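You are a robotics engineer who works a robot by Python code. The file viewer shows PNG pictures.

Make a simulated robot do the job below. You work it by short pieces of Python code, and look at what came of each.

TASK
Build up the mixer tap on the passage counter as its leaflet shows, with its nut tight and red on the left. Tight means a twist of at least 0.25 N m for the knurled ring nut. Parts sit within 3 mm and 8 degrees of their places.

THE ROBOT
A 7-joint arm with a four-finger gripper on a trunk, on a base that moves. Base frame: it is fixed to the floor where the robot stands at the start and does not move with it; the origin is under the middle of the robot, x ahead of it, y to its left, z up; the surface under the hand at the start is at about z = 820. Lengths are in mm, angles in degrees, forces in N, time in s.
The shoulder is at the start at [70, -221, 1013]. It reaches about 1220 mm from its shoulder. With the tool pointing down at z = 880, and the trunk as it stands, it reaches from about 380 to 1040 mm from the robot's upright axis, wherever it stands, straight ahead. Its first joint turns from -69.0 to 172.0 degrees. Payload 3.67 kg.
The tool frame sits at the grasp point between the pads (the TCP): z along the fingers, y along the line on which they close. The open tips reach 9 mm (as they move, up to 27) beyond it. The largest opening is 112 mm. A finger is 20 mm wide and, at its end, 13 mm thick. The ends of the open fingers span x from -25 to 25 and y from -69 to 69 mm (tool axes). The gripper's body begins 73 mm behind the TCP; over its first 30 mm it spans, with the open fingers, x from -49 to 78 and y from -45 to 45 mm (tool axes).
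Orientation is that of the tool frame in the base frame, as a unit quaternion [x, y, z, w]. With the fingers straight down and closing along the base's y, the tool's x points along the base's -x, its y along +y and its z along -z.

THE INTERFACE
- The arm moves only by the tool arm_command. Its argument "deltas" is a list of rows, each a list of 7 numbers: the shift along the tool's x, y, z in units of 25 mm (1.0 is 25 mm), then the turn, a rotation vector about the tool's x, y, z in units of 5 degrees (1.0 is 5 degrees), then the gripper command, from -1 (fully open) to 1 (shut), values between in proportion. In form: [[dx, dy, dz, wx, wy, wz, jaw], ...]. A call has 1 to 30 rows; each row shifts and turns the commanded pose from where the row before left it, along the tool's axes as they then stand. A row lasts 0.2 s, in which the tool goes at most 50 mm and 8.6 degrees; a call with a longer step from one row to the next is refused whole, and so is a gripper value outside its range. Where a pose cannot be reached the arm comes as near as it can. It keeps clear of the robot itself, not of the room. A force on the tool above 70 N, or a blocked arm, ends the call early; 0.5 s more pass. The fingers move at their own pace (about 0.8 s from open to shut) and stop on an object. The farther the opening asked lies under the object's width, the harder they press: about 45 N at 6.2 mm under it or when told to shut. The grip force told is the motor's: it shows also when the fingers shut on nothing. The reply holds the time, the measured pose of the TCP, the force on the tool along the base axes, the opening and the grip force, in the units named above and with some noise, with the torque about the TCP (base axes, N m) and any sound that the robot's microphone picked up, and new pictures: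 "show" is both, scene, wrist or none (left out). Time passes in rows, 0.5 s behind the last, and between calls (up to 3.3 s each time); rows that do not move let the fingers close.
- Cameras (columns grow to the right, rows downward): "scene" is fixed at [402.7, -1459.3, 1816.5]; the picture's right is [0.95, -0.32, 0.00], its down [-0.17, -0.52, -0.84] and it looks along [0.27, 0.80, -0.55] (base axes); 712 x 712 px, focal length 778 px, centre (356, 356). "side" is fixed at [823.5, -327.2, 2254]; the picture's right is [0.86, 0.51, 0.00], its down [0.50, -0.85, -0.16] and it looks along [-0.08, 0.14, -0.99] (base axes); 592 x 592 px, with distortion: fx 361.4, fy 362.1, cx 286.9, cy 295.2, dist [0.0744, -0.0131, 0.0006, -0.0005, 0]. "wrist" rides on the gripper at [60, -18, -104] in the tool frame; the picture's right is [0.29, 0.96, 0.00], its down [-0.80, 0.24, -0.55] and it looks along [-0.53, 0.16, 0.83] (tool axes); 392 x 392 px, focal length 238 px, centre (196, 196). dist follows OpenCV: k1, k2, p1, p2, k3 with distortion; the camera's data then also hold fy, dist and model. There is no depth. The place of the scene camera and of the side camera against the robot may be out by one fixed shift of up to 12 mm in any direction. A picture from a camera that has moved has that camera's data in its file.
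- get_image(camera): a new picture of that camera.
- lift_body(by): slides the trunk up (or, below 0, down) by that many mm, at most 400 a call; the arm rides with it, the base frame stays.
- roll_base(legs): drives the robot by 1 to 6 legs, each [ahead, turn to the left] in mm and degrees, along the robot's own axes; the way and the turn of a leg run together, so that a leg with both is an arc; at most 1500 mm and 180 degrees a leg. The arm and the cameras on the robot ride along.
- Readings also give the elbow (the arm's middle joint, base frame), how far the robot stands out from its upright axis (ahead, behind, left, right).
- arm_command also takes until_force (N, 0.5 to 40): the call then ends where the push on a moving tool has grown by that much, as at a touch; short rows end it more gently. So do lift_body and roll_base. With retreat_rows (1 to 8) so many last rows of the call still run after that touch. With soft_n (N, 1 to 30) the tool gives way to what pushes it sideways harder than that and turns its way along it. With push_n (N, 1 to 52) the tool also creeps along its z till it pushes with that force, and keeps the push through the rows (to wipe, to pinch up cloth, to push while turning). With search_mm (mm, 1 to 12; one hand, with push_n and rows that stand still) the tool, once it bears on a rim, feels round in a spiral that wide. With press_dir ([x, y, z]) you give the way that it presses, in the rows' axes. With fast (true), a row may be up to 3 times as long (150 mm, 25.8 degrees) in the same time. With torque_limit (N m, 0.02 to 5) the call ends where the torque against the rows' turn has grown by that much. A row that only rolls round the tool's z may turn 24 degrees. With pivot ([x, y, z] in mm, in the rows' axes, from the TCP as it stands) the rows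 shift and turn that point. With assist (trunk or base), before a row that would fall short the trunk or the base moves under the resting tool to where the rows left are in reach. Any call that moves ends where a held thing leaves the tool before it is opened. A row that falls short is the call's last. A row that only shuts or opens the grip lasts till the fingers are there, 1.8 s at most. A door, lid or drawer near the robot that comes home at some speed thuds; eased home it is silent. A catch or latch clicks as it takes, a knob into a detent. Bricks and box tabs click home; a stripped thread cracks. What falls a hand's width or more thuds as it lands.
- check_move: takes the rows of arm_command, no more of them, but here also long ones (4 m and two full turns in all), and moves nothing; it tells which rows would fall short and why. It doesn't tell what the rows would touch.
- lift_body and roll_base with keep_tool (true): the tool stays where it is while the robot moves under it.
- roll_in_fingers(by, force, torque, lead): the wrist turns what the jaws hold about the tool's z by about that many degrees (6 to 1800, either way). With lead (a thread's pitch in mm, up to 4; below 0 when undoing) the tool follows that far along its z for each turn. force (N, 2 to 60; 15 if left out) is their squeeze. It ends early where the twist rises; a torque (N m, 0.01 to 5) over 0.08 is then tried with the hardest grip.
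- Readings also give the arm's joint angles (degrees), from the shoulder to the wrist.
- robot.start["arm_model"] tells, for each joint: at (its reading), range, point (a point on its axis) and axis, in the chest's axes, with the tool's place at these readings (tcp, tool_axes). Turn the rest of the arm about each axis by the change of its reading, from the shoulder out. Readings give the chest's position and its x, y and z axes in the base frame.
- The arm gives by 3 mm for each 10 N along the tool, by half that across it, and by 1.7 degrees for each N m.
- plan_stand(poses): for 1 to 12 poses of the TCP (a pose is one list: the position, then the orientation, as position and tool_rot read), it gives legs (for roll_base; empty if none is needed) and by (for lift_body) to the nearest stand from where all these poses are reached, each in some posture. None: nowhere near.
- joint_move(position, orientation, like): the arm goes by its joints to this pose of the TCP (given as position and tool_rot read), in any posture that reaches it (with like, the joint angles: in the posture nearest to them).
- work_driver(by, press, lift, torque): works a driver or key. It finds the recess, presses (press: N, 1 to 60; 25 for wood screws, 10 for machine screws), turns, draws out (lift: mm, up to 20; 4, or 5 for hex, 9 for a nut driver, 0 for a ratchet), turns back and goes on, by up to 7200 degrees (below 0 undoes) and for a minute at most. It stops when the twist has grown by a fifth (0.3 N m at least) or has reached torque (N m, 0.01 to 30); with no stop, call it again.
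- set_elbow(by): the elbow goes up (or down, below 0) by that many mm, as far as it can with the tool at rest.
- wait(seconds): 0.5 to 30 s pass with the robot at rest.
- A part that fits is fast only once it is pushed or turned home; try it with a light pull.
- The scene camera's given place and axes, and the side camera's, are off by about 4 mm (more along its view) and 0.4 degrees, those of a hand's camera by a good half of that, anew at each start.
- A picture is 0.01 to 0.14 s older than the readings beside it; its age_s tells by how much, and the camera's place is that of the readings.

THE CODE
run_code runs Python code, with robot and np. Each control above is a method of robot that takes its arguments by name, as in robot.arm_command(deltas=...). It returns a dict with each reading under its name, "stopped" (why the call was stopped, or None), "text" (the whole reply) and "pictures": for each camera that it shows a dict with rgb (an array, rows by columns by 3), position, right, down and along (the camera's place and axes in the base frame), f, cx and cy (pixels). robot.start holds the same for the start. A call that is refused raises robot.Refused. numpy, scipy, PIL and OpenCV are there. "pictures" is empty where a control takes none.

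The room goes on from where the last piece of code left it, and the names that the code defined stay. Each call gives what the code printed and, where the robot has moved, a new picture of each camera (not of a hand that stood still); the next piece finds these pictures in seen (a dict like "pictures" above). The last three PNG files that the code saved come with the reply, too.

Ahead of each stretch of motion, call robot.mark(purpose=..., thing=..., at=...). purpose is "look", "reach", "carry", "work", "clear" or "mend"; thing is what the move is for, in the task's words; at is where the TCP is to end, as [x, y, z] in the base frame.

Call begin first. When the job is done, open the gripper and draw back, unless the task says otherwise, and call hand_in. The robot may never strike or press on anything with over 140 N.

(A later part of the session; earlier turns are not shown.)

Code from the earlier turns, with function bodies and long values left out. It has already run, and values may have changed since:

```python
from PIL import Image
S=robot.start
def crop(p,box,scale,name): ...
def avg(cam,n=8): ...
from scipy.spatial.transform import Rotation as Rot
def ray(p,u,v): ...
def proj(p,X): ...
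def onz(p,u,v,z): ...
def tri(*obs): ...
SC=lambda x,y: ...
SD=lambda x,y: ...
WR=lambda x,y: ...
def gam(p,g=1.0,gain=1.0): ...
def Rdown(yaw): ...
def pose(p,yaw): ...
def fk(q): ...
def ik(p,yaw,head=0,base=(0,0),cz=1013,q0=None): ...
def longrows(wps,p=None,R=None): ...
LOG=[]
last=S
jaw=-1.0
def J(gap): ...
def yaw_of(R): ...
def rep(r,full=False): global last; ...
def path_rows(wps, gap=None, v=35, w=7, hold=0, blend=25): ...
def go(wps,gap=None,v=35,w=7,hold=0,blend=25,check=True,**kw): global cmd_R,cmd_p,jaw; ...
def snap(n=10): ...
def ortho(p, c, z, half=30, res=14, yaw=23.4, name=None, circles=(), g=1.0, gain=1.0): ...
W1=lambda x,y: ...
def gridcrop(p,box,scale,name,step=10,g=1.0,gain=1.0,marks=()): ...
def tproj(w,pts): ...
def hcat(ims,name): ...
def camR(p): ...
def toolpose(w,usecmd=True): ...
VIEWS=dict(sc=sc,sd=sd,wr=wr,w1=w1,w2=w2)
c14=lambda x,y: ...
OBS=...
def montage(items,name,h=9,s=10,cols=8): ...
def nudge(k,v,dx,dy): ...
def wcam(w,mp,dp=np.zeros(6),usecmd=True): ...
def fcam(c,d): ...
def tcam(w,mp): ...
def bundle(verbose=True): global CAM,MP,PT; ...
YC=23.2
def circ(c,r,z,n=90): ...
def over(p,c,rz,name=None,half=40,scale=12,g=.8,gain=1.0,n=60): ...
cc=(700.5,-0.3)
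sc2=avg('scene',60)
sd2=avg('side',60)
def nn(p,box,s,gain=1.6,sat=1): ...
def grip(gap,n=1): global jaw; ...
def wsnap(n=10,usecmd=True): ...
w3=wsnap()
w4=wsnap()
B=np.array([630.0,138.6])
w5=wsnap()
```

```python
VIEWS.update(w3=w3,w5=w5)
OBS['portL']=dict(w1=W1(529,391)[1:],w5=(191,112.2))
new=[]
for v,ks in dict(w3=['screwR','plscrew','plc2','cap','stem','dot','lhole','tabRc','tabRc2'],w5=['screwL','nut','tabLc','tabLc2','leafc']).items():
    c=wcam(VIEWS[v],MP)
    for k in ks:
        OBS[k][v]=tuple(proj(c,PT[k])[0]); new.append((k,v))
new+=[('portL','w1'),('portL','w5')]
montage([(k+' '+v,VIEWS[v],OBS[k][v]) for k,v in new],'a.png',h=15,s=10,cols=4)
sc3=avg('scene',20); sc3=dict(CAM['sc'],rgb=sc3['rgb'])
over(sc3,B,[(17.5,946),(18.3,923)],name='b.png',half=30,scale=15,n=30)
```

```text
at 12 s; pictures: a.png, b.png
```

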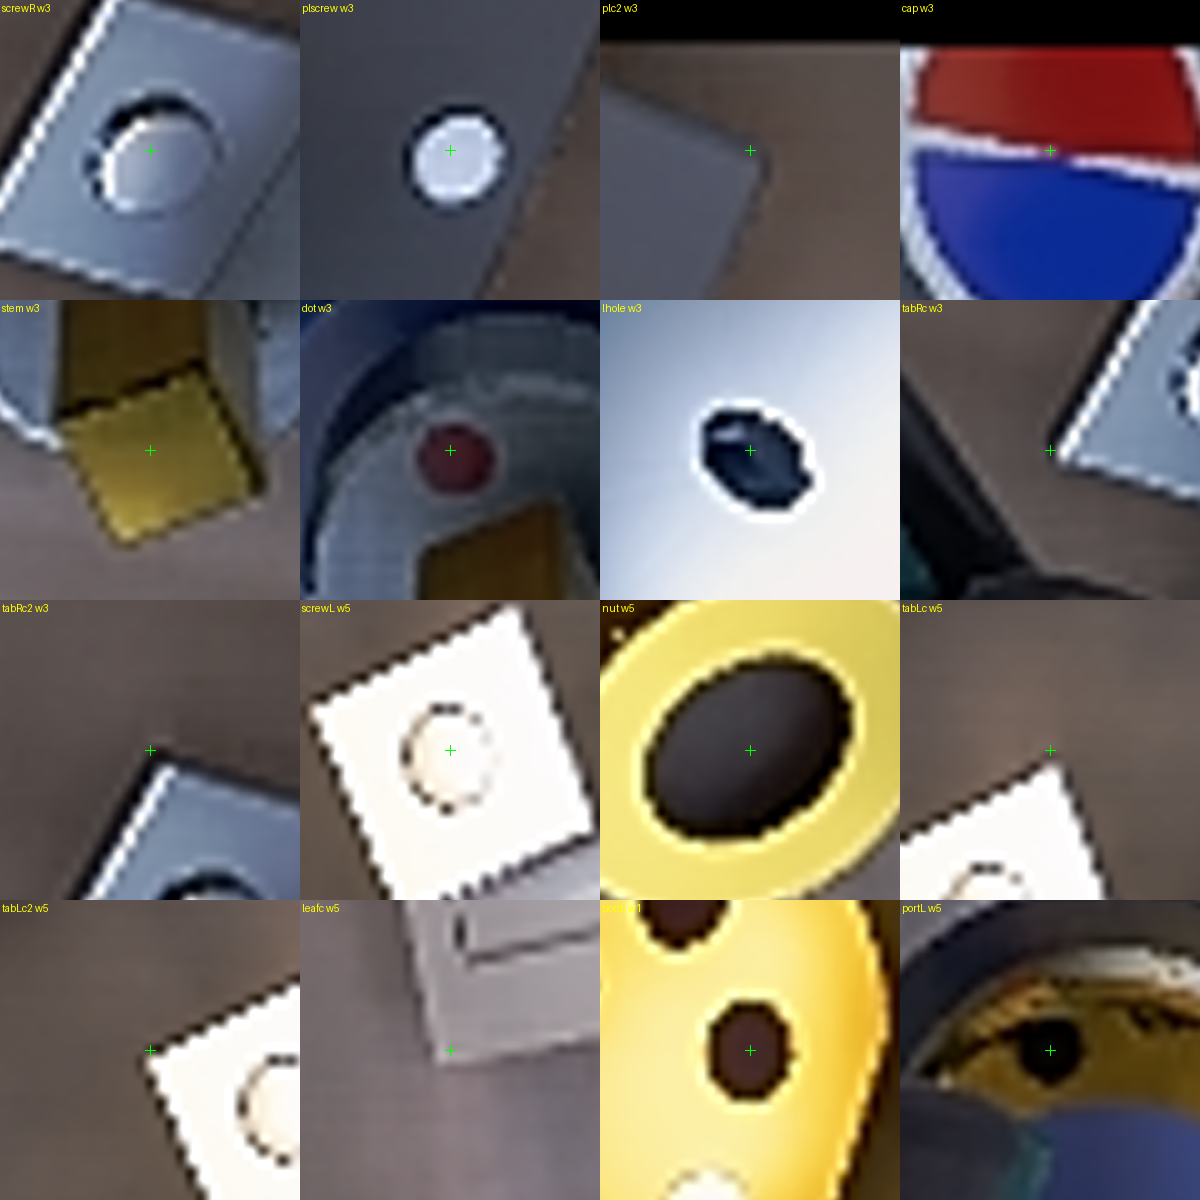

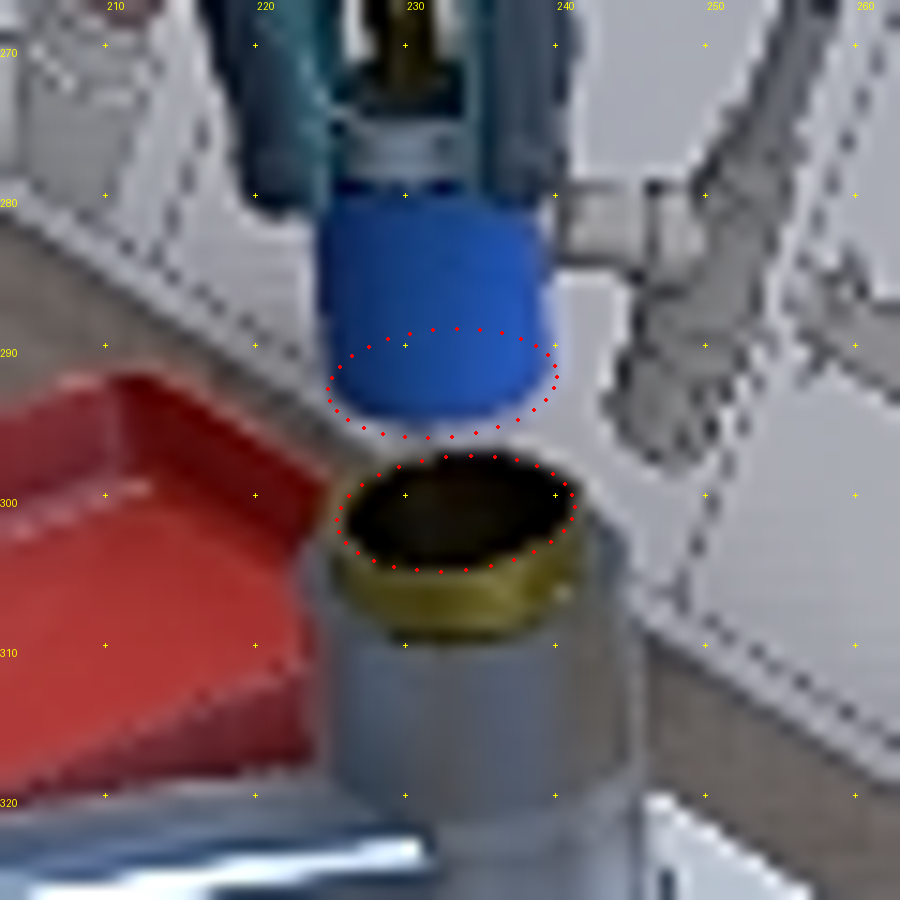

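```python
for (k,v),d in zip(new,[(1.0,1.0),(.7,.8),(2.0,.7),(.9,.7),(.9,.5),(.6,.9),(.6,1.0),(.3,.8),(1.3,1.0),(0,.7),(-.1,-.2),(.5,1.0),(-.6,.7),(-1.1,1.3),(-.1,0),(.1,0)]): nudge(k,v,*d)
bundle()
t5=tcam(w5,MP)
print('dot in tool',onz(t5,191,159.4,18.4),'stem top',[onz(t5,*uv,1) for uv in [(186.3,183.3),(201.6,178.6),(207.5,190.8),(193.3,195.8)]])
```

```text
mount [ 1.18 -0.56 -0.88  0.15 -0.13 -0.04] [0.43 0.25 0.73 0.09 0.08 0.07] fingers [ 5.25 24.81 56.05  9.12 28.33 24.9 ] rms 0.5715419258196195
[ 1.99  0.01  0.88 -0.42 -0.27  0.06 -0.15  1.75 -1.89 -0.1  -0.02 -0.01  4.25  4.09 -2.21]
[[-0.02 -0.1  -0.04  0.    0.01  0.02]
 [ 0.1   0.06  0.11 -0.01 -0.   -0.05]
 [-0.09  0.2   0.09  0.03 -0.   -0.01]
 [-0.04 -0.27 -0.24 -0.03 -0.01  0.02]
 [ 0.03  0.1   0.08  0.01 -0.01 -0.  ]]
screwR [656.17  76.84 824.49] [0.32 0.38 0.99] {'w1': (-0.1, 0.1), 'w2': (0.2, -0.0), 'sd': (0.1, -0.1), 'w3': (-0.0, -0.1)}
screwL [603.3 200.2 822.9] [0.4  0.42 1.67] {'w1': (-0.1, 0.0), 'wr': (0.1, 0.1), 'w5': (-0.1, 0.0)}
plc1 [713.51  54.31 825.76] [0.44 0.39 1.15] {'w1': (-0.1, -0.0), 'w2': (0.0, -0.2), 'wr': (0.3, 0.4)}
plscrew [657.66  23.09 827.17] [0.34 0.45 1.27] {'w2': (0.0, -0.1), 'wr': (0.1, 0.1), 'sc': (0.2, -0.1), 'sd': (0.1, 0.4), 'w3': (0.1, -0.0)}
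plscrew2 [ 730.59 -147.58  826.87] [0.93 1.1  2.61] {'w2': (0.0, -0.0), 'sd': (0.2, -0.0)}
plc2 [595.96   3.55 825.22] [0.5  0.49 1.52] {'w2': (0.2, 0.1), 'sc': (-0.4, -0.2), 'sd': (-0.3, -0.1), 'w3': (-0.3, -0.0)}
nut [791.84  89.79 834.08] [0.53 0.47 1.12] {'w2': (0.1, 0.2), 'wr': (0.2, -0.0), 'sc': (-0.0, 0.3), 'sd': (0.1, 0.2), 'w5': (-0.1, 0.1)}
cap [649.7  -59.65 841.3 ] [0.35 0.38 1.38] {'w2': (-0.0, -0.0), 'sc': (-0.0, -0.0), 'sd': (0.1, 0.1), 'w3': (0.0, -0.0)}
stem [700.17  -0.13 899.3 ] [0.58 0.56 1.46] {'w2': (0.1, -0.2), 'sc': (0.2, 0.1), 'w3': (0.0, 0.2)}
dot [695.99  -7.81 882.47] [0.52 0.48 1.5 ] {'w2': (-0.1, -0.0), 'sc': (0.1, -0.1), 'w3': (0.1, 0.0)}
lhole [747.34 -98.52 848.27] [0.64 0.5  1.24] {'w2': (-0.0, 0.2), 'sc': (0.5, -0.0), 'sd': (-0.6, -0.6), 'w3': (0.0, -0.1)}
blk_pp [649.39 205.33 848.97] [0.49 0.7  2.14] {'w1': (0.1, 0.2), 'wr': (-0.3, -0.3), 'sd': (0.0, 0.1)}
leafc [715.53 180.86 824.12] [0.53 0.42 1.44] {'w1': (-0.2, -0.2), 'wr': (0.0, -0.1), 'sc': (-0.8, -0.0), 'sd': (0.1, 0.1), 'w5': (0.3, -0.1)}
bore [629.62 138.38 923.86] [0.33 0.36 1.3 ] {'w1': (0.1, 0.1), 'wr': (-0.7, -0.4), 'sc': (-0.0, 0.0), 'sd': (0.3, -0.2)}
dome [534.72 672.84 846.4 ] [1.21 3.33 3.42] {'sc': (0.0, 0.1), 'sd': (-0.1, 0.0), 'wr': (0.1, 0.1)}
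pipe [551.84 384.44 904.22] [0.85 1.25 2.02] {'sc': (0.1, -0.0), 'sd': (-0.1, 0.1), 'wr': (0.1, -0.0)}
tabRc [671.01  72.75 821.47] [0.33 0.38 1.02] {'w1': (-0.1, 0.2), 'w2': (-0.1, -0.1), 'w3': (0.2, -0.1)}
tabRc2 [649.54  63.51 821.06] [0.34 0.37 0.99] {'w1': (0.3, -0.5), 'w2': (-0.1, 0.6), 'wr': (0.1, 0.3), 'w3': (-0.1, -0.1)}
tabLc [610.16 213.77 823.4 ] [0.42 0.46 1.75] {'w1': (-0.2, 0.3), 'wr': (-0.3, -0.2), 'w5': (-0.4, -0.1)}
tabLc2 [588.61 204.52 819.57] [0.43 0.43 1.66] {'w1': (0.2, -0.1), 'wr': (-0.1, -0.1), 'w5': (0.3, 0.0)}
portL [623.95 144.22 888.71] [0.32 0.33 1.7 ] {'w1': (0.0, -0.0), 'w5': (0.0, 0.0)}
dot in tool [ 6.   -5.49 18.4 ] stem top [array([ 0.26, -6.  ,  1.  ]), array([5.17, 0.71, 1.  ]), array([-0.94,  5.87,  1.  ]), array([-6.11, -0.39,  1.  ])]
at 12 s; pictures: none, as the robot has not moved
```

```python
B=np.array([629.5,138.4])
robot.mark(purpose='carry',thing='blue cartridge',at=[B[0],B[1],957])
r=go([([629.5,138.6,1003],-106.1),([629.5,138.6,952],-106.1)],v=4,blend=3,until_force=7)
print(r['text'])
w6=wsnap(usecmd=False); print(w6['pose'][0])
def scn(n=15): return dict(CAM['sc'],rgb=avg('scene',n)['rgb'])
s6=scn()
hcat([over(s6,B,[(20.5,924)],half=30,scale=14,n=30),gridcrop(w6,(160,95,250,205),8,None,g=.6)],'a.png')
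```

```text
t 16.1 pos [630.3, 138.8, 958.6] cmd [630.3 138.8 958.6] yaw -106.3 z-axis [0.09 0.07] F [-0.2, -0.5, 1.1] T [0.04, 0.05, -0.03] gap 22.9 grip 44.1 stopped stopped in row 19: the force on the tool changed by as much as was asked; the commanded pose now lies on the row's line, as far along as the tool got q [126.4, 12.9, 67.3, 102.2, 123.5, 72.1, 2.9] elbow [494.4, -306.6, 1304.9] {"joints allow a turn about the tool's z of": [200.0, -180.0], 'stopped in row 19': "the force on the tool changed by as much as was asked; the commanded pose now lies on the row's line, as far along as the tool got"}
time: 16.1
position: [630.3, 138.8, 958.6]
tool_rot: [0.8, 0.6, 0.001, 0.0]
contact_force: [-0.2, -0.5, 1.1]
torque: [0.04, 0.05, -0.03]
finger_gap: 22.9
grip_force: 44.1
joint angles: [126.4, 12.9, 67.3, 102.2, 123.5, 72.1, 2.9]
elbow: [494.4, -306.6, 1304.9]
joints allow a turn about the tool's z of: [200.0, -180.0]
trunk travel left (down, up): [-461.0, 379.0]
robot x, y, heading: [1.1, -1.5, -0.3]
stands out: [682.0, 280.0, 300.0, 383.0]
chest position: [0.3, 0.7, 1012.7]
chest axes: [[1.0, 0.0, -0.0001], [0.0, 1.0, 0.0002], [0.0001, -0.0002, 1.0]]
stopped in row 19: the force on the tool changed by as much as was asked; the commanded pose now lies on the row's line, as far along as the tool got
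[630.3  138.75 958.13]
at 16 s; pictures: scene, wrist, side, a.png
```

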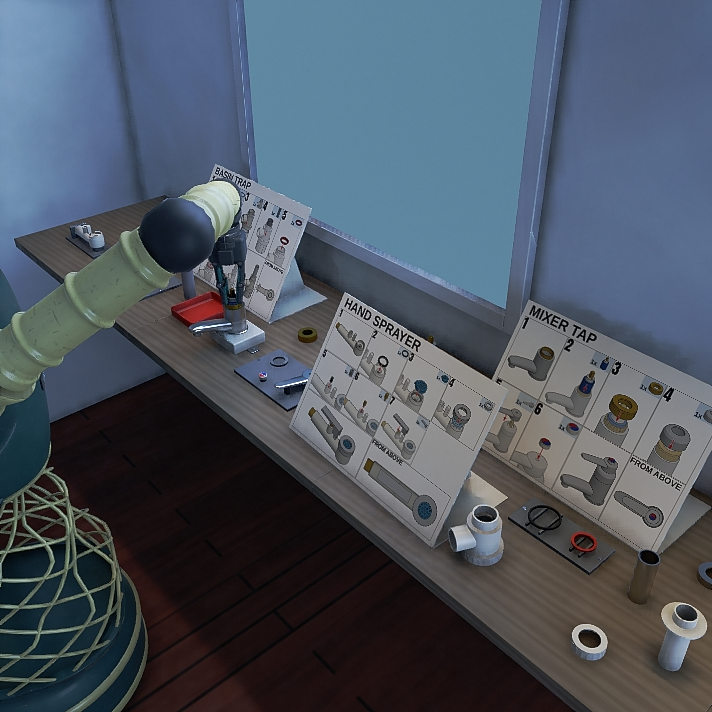

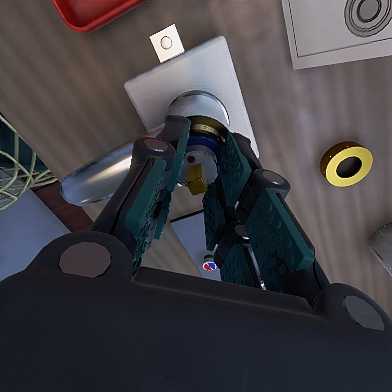

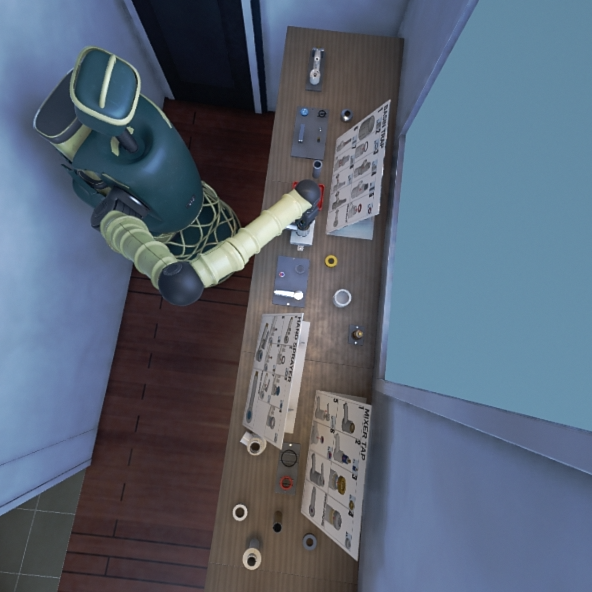

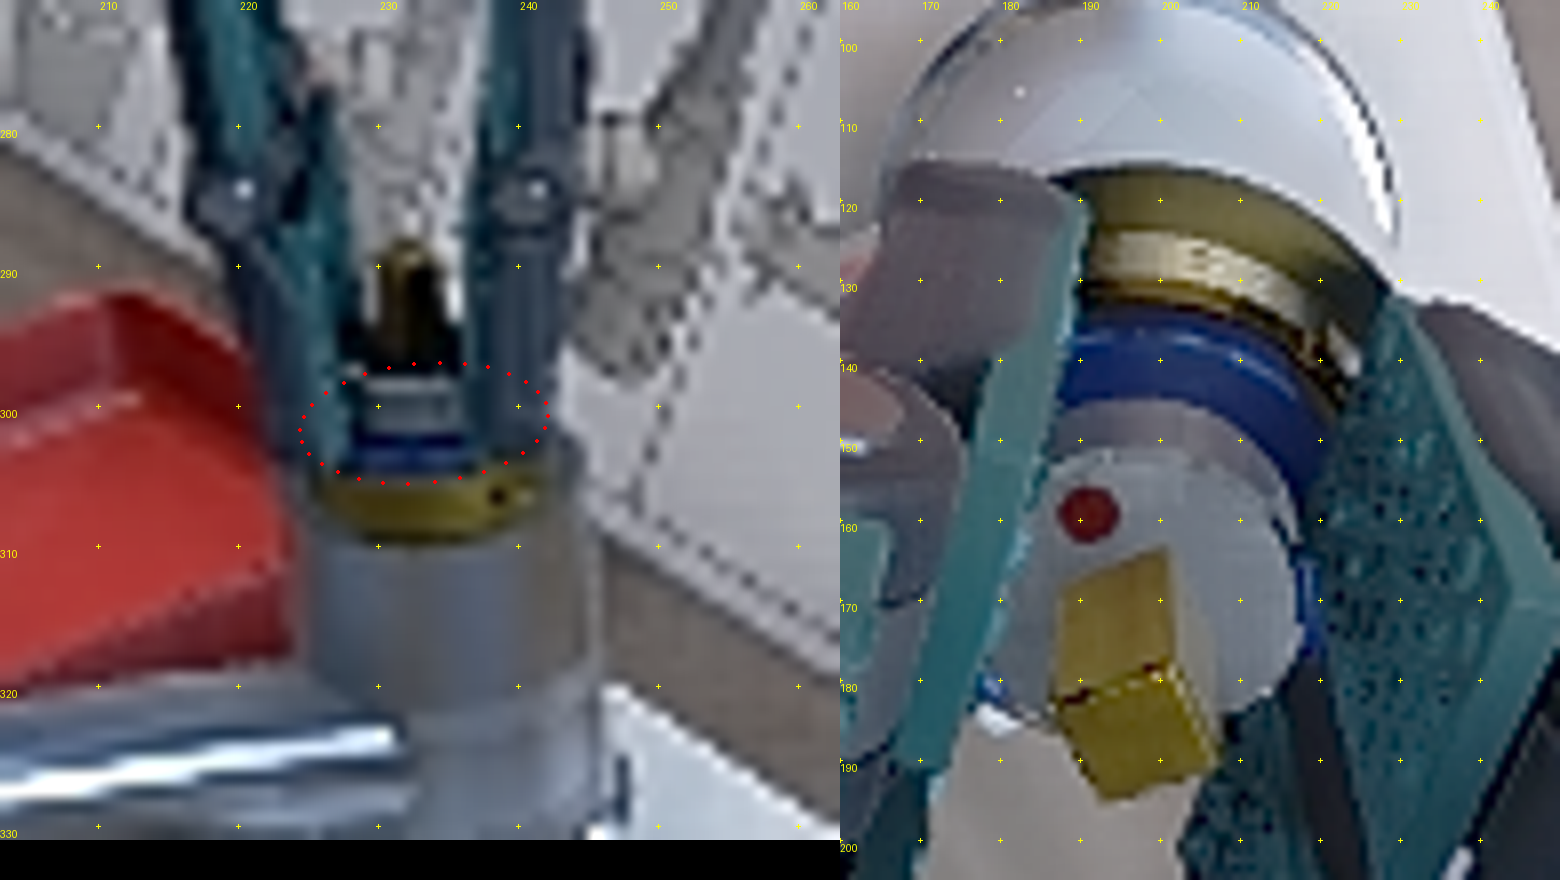

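```python
cmd_p=np.array([629.5,138.6,958.0])
def rep(r,full=False):
    global last
    last=r; LOG.append(r)
    R=Rot.from_quat(r['tool_rot'])
    print('t',r['time'],'pos',r['position'],'cmd',cmd_p.round(1),'yaw %.1f'%yaw_of(R),'tilt',R.apply([0,0,1])[:2]*57.3,'F',r['contact_force'],'T',r['torque'],'gap',r['finger_gap'],'grip',r['grip_force'],'q',r['joint angles'],'elbow',r['elbow'])
    for l in r['text'].split('\n'):
        if l.split(':')[0] not in S and not l.startswith('joints allow'): print('   >',l)
robot.mark(purpose='work',thing='blue cartridge',at=[629.5,138.6,957])
r=robot.arm_command(deltas=[[0,0,0,0,0,0,1]]*5,push_n=12); rep(r)
r=robot.arm_command(deltas=[[0,0,0,0,0,0.2,1]]*7,torque_limit=0.15); rep(r)
w7=wsnap(usecmd=False); print(w7['pose'][0],yaw_of(w7['pose'][1]))
```

```text
t 17.3 pos [630.4, 138.9, 958.5] cmd [629.5 138.6 958. ] yaw -106.3 tilt [0.09 0.07] F [1.0, -0.7, 11.9] T [-0.11, 0.12, 0.02] gap 22.9 grip 44.9 q [126.4, 12.9, 67.3, 102.1, 123.5, 72.2, 2.9] elbow [490.2, -305.4, 1304.7]
   > mean force: [0.27, 0.49, 10.01]
t 20.2 pos [630.4, 138.7, 958.6] cmd [629.5 138.6 958. ] yaw -112.6 tilt [0.19 0.13] F [0.1, -0.7, 9.4] T [-0.05, 0.09, 0.15] gap 22.9 grip 44.4 q [127.2, 12.6, 66.4, 102.1, 124.3, 71.3, 8.8] elbow [489.4, -300.0, 1313.3]
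[630.24 138.39 957.46] -112.56591842809074
at 20 s; pictures: scene, wrist, side
```

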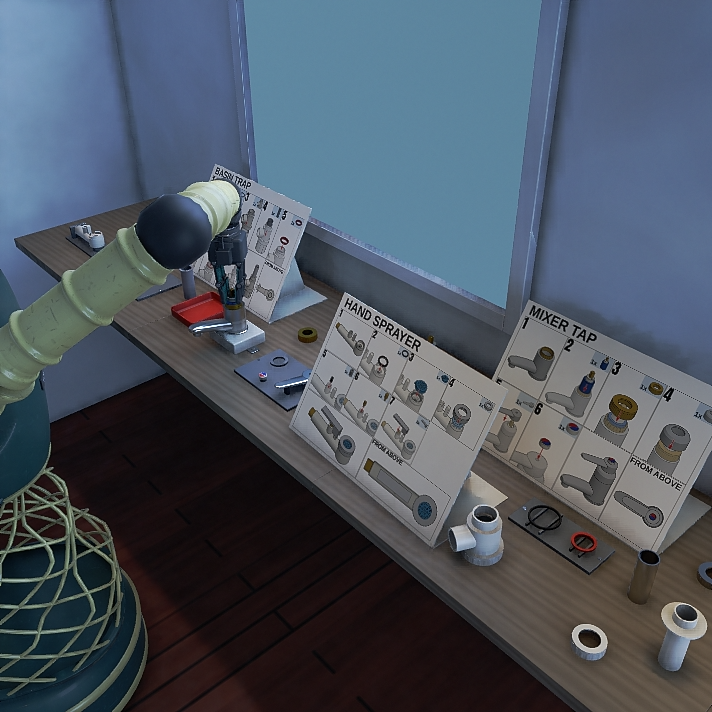

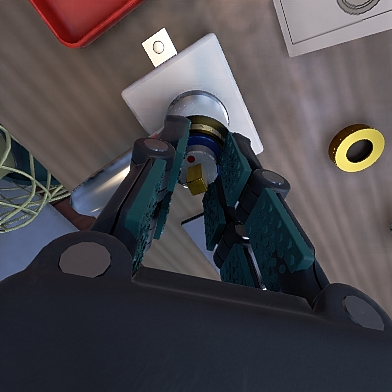

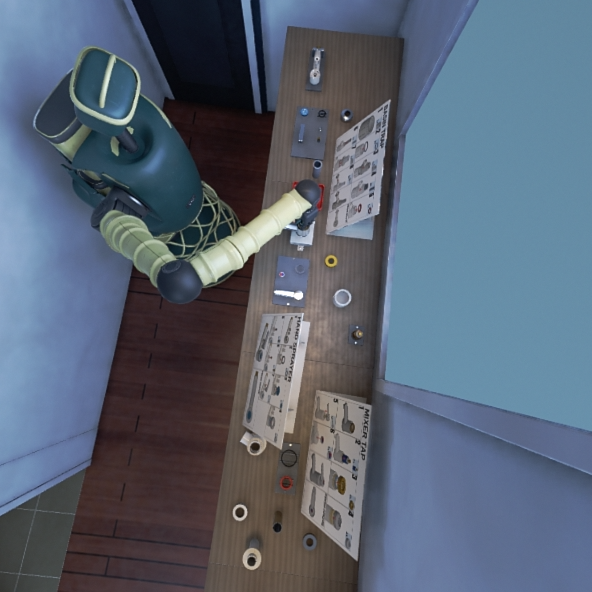

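```python
r=robot.arm_command(deltas=[[0,0,0,0,0,0.2,1]]*6,torque_limit=0.15); rep(r)
w8=wsnap(usecmd=False); print(w8['pose'][0],yaw_of(w8['pose'][1]))
hcat([gridcrop(w,(165,105,235,205),7,None,g=.6) for w in (w6,w7,w8)],'a.png')
```

```text
t 21.1 pos [630.5, 138.7, 958.6] cmd [629.5 138.6 958. ] yaw -113.1 tilt [0.1  0.06] F [-0.4, 0.0, 0.7] T [0.02, 0.04, 0.16] gap 22.2 grip 45.1 q [127.3, 12.6, 66.3, 102.1, 124.4, 71.3, 9.2] elbow [491.2, -300.0, 1312.9]
   > stopped in row 3: the torque grew by the amount asked; the commanded pose is now the measured one
[630.04 138.43 958.11] -113.14040309699722
at 21 s; pictures: scene, wrist, side, a.png
```

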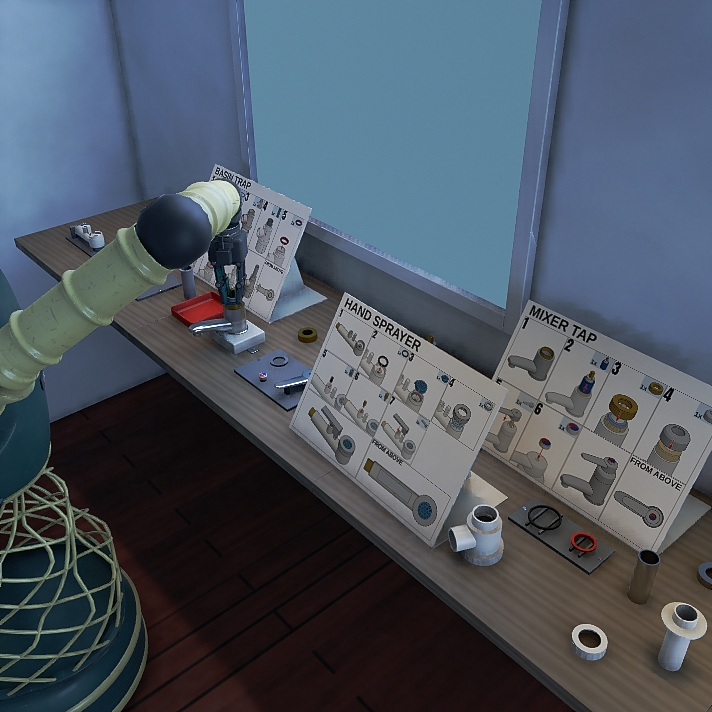

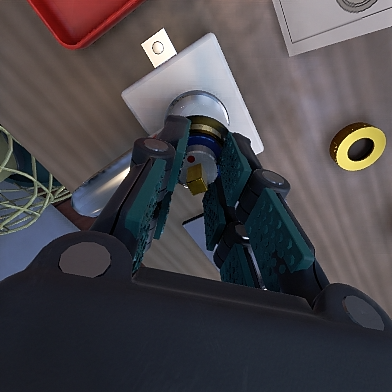

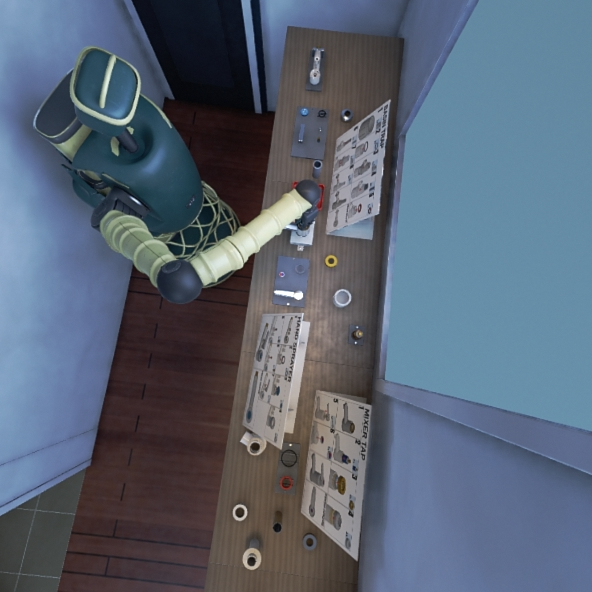

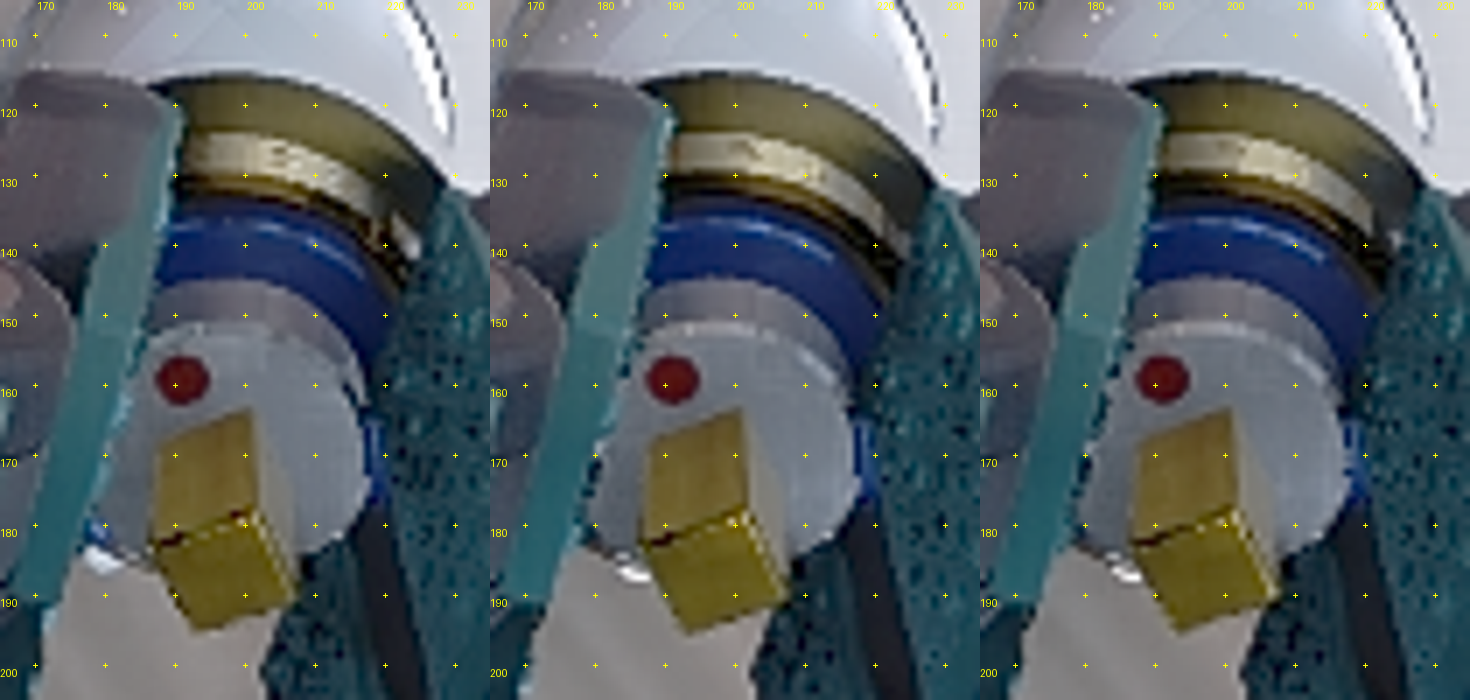

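```python
cmd_p=np.array([630.1,138.5,958.1]); cmd_R=w8['pose'][1]
r=go([([630.1,138.5,957.8],-105.3)],w=4)
robot.mark(purpose='clear',thing='blue cartridge',at=[630.1,138.5,1000])
r=grip(40)
w9=wsnap()
N=np.array([791.8,89.8])
robot.mark(purpose='reach',thing='knurled ring nut',at=[N[0],N[1],849.5])
r=go([([630.1,138.5,1008],-100),([715,95,1000],-55),([N[0],N[1],915],-5),([N[0],N[1],865],0)],gap=66,w=7.5,blend=18,hold=1)
w10=wsnap(); print(w10['pose'][0])
hcat([ortho(wcam(w9,MP),B,957.3,half=28,yaw=YC,circles=(5.66,),g=.7),ortho(wcam(w10,MP),N,834.5,half=28,yaw=YC,circles=(12.8,23.3),g=.7)],'a.png')
```

```text
t 22.1 pos [631.4, 139.2, 958.0] cmd [630.1 138.5 957.8] yaw -105.5 tilt [-0.14  0.18] F [-0.4, -0.6, 0.1] T [-0.04, 0.0, 0.01] gap 22.2 grip 45.0 q [126.2, 12.9, 67.5, 102.0, 123.4, 72.4, 2.2] elbow [491.0, -305.9, 1305.4]
t 22.6 pos [629.7, 139.8, 957.3] cmd [630.1 138.5 957.8] yaw -105.5 tilt [-0.14  0.18] F [-0.2, 0.4, -0.8] T [-0.01, 0.01, 0.0] gap 39.6 grip 0.1 q [126.2, 12.9, 67.5, 102.1, 123.3, 72.3, 2.2] elbow [495.0, -306.3, 1308.5]
   > mean force: [0.12, -0.12, 0.08]
t 26.9 pos [791.6, 90.6, 864.2] cmd [791.8  89.8 865. ] yaw -0.2 tilt [ 0.11 -0.11] F [0.1, -0.2, -0.1] T [-0.04, 0.02, -0.01] gap 65.8 grip 0.0 q [105.8, 15.9, 75.7, 84.7, 105.9, 82.0, -114.0] elbow [562.7, -327.4, 1141.6]
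[791.24  90.27 864.16]
at 27 s; pictures: scene, wrist, side, a.png
```

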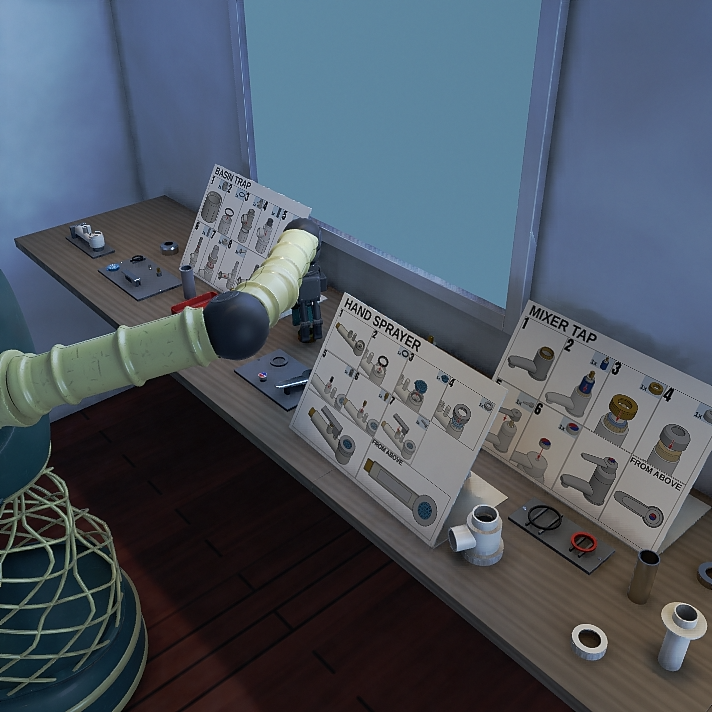

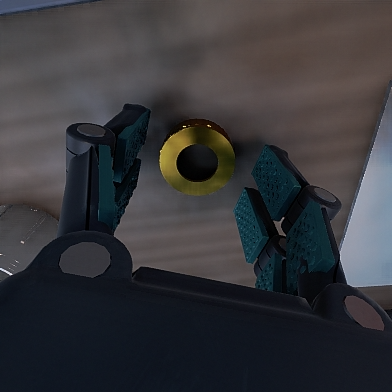

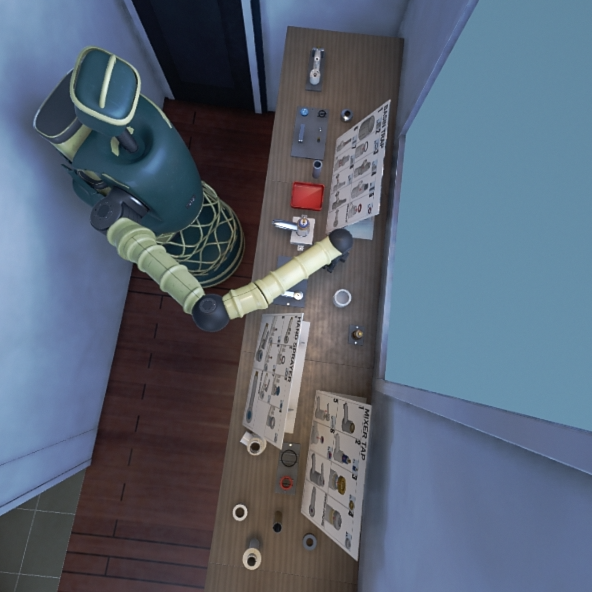

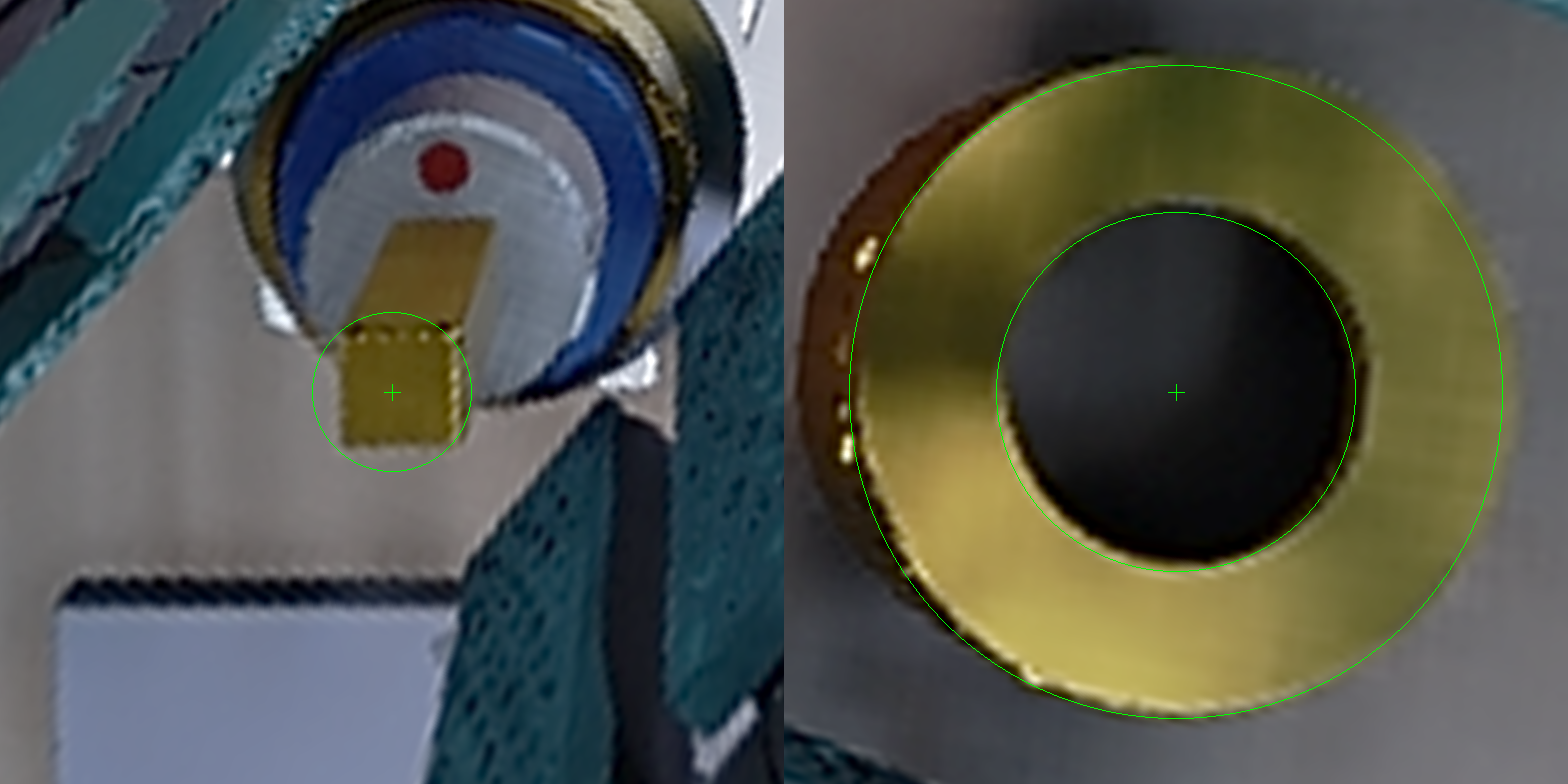

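```python
r=go([([792.0,89.9,850.5],0)],v=12)
r=grip(0)
w11=wsnap()
robot.mark(purpose='carry',thing='knurled ring nut',at=[630,138.7,950])
r=go([([792,89.9,900],3),([745,100,1000],18),([630,138.7,1002],35)],blend=30,hold=1)
w12=wsnap(); print(w12['pose'][0])
def tortho(w,z,c=(0,0),**k):
    # picture in tool axes, as if yaw were 0: right = -x tool, up = +y tool
    cam=wcam(dict(w,pose=(np.zeros(3),Rdown(0))),MP); return ortho(cam,(-c[0],c[1]),-z,yaw=0,**k)
hcat([tortho(w11,14.5,half=28,circles=(12.8,23.3),g=.7),tortho(w12,14.5,half=28,circles=(12.8,23.3),g=.7)],'a.png')
B=np.array([630.0,138.7])
over(wcam(w12,MP),B,[(20.5,924),(26,915)],name='b.png',half=50,scale=10)
```

```text
t 27.9 pos [792.9, 89.6, 849.1] cmd [792.   89.9 850.5] yaw -0.2 tilt [ 0.11 -0.11] F [-0.6, 0.0, -0.3] T [0.01, 0.02, -0.02] gap 65.8 grip 0.0 q [105.0, 15.9, 75.2, 84.9, 105.3, 81.1, -113.8] elbow [564.8, -332.9, 1135.6]
t 28.9 pos [792.6, 89.3, 849.0] cmd [792.   89.9 850.5] yaw -0.2 tilt [0.23 0.11] F [0.0, -0.1, 0.3] T [0.05, 0.04, -0.05] gap 44.7 grip 44.7 q [105.0, 15.9, 75.2, 85.0, 105.3, 81.0, -113.8] elbow [564.8, -332.9, 1135.6]
   > mean force: [0.23, -0.13, 0.34]
t 31.5 pos [630.5, 138.5, 1002.9] cmd [ 630.   138.7 1002. ] yaw 34.8 tilt [ 0.03 -0.11] F [-0.7, 0.3, -0.7] T [-0.02, 0.02, 0.0] gap 44.7 grip 44.4 q [114.1, 16.4, 86.0, 100.1, 113.1, 89.0, -132.0] elbow [534.7, -332.8, 1216.7]
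[ 629.69  138.71 1002.24]
at 31 s; pictures: scene, wrist, side, a.png, b.png
```

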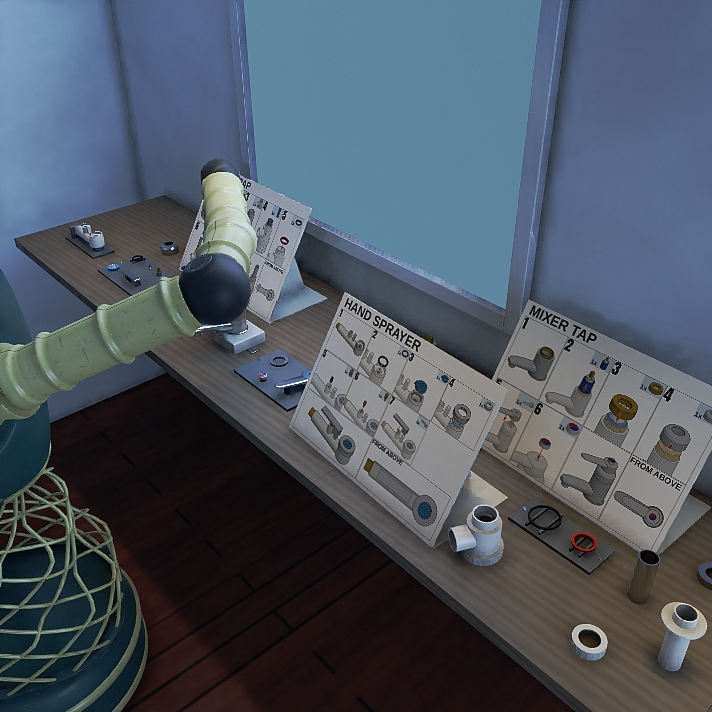

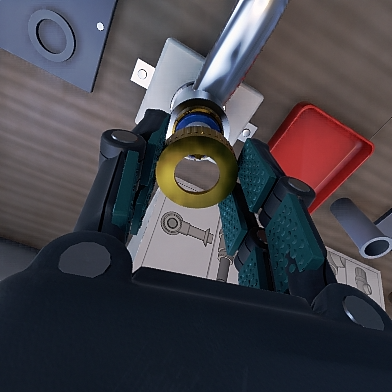

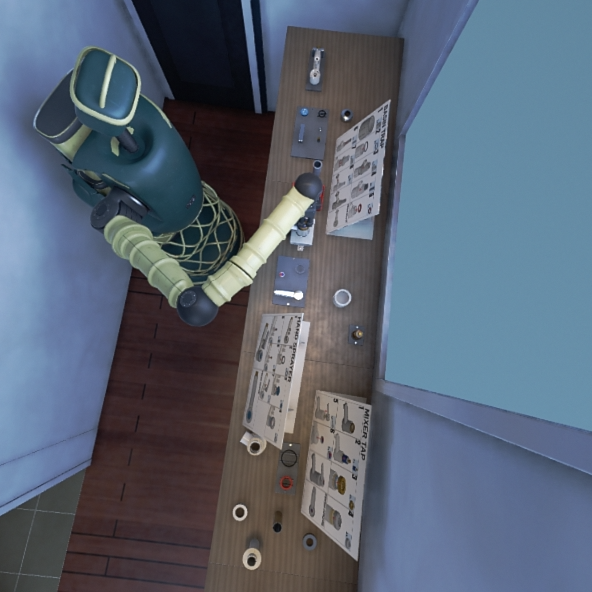

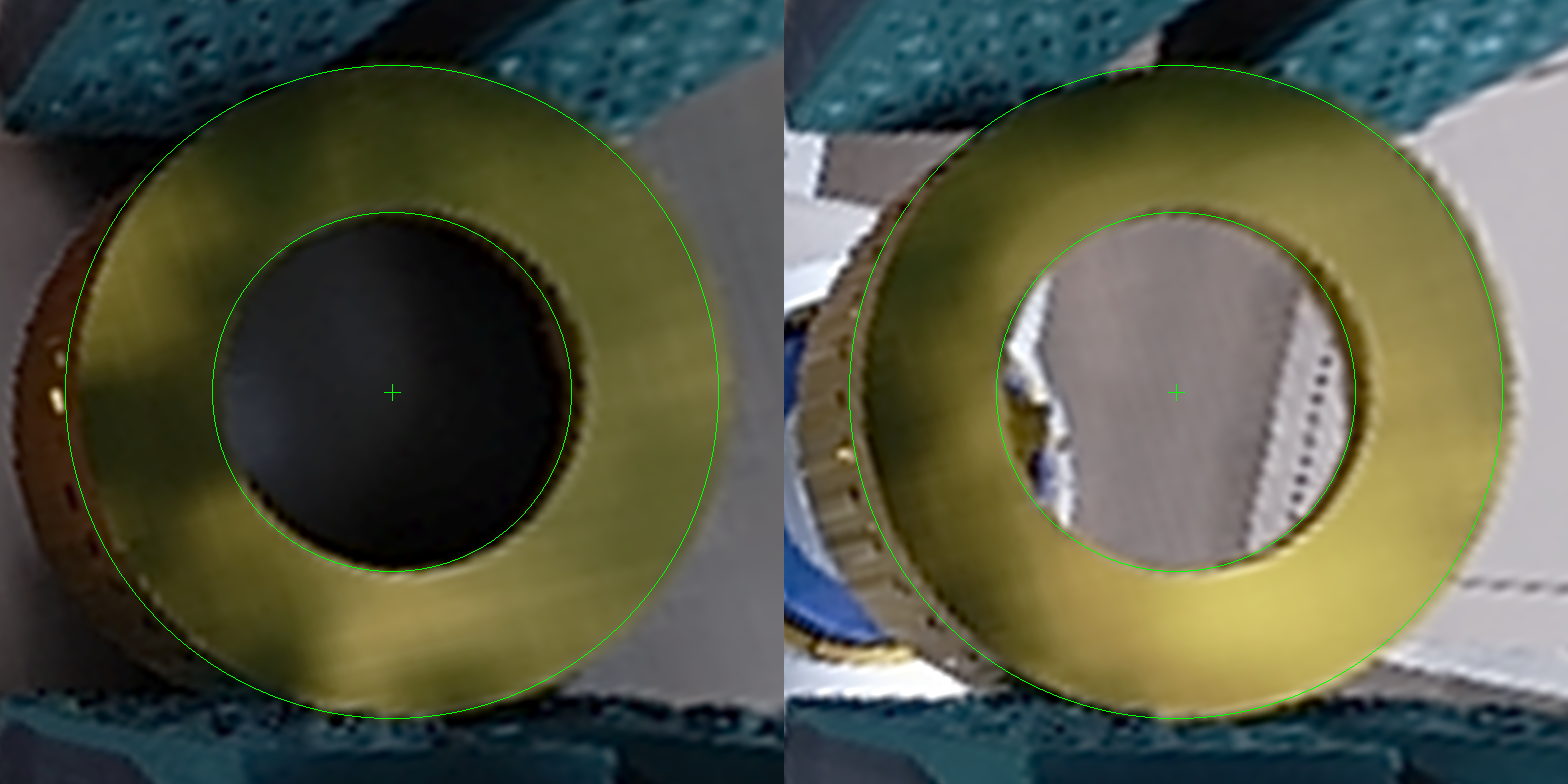

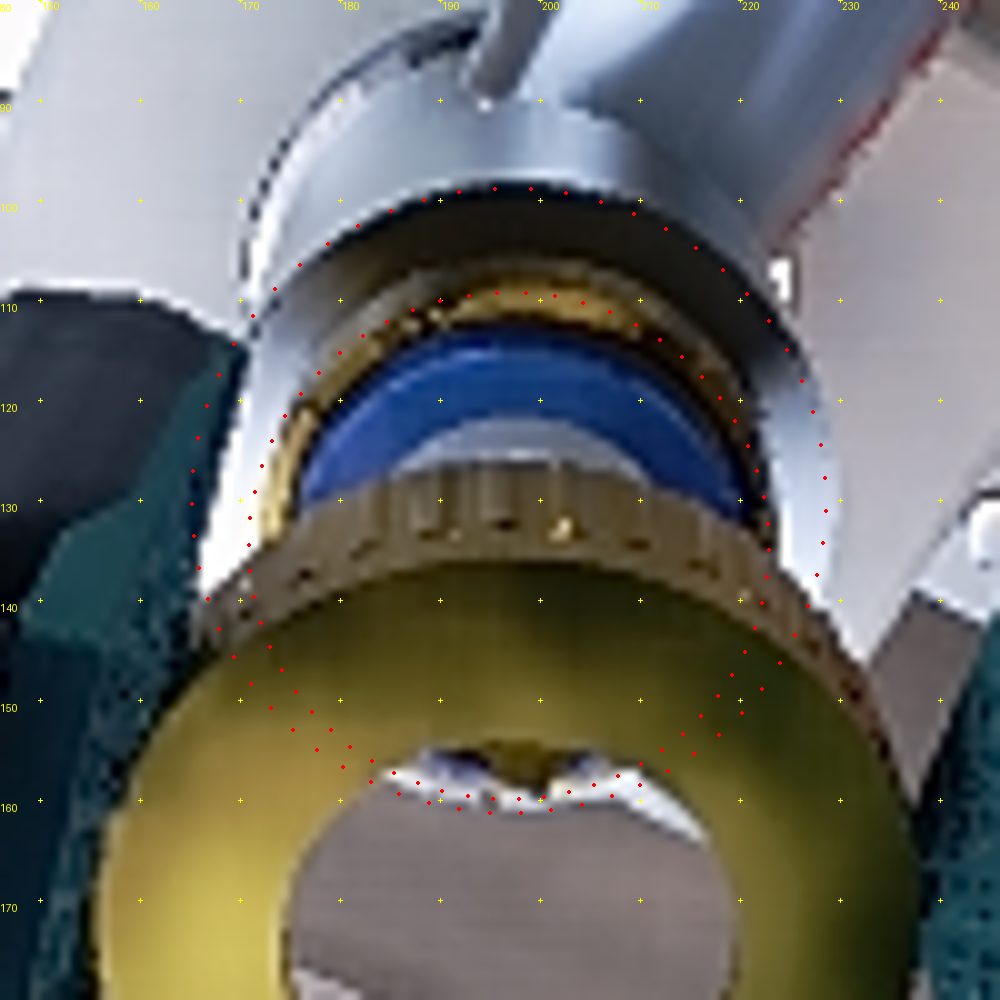

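```python
r=go([([629.5,138.8,972],35),([629.5,138.8,944],35)],v=4,blend=3,until_force=5)
w13=wsnap(usecmd=False); print(w13['pose'][0])
hcat([tortho(w13,14.5,half=34,circles=(12.8,23.3),g=.7)],'a.png')
```

```text
t 35.2 pos [629.8, 137.5, 951.9] cmd [629.8 137.5 951.9] yaw 34.7 tilt [-0.04 -0.25] F [-2.4, -2.1, 1.1] T [-0.04, 0.07, -0.05] gap 44.7 grip 44.7 q [111.5, 16.5, 83.7, 102.4, 110.1, 85.9, -130.7] elbow [544.2, -333.9, 1196.7]
   > stopped in row 16: the force on the tool changed by as much as was asked; the commanded pose now lies on the row's line, as far along as the tool got
[629.16 137.72 951.04]
at 35 s; pictures: scene, wrist, side, a.png
```

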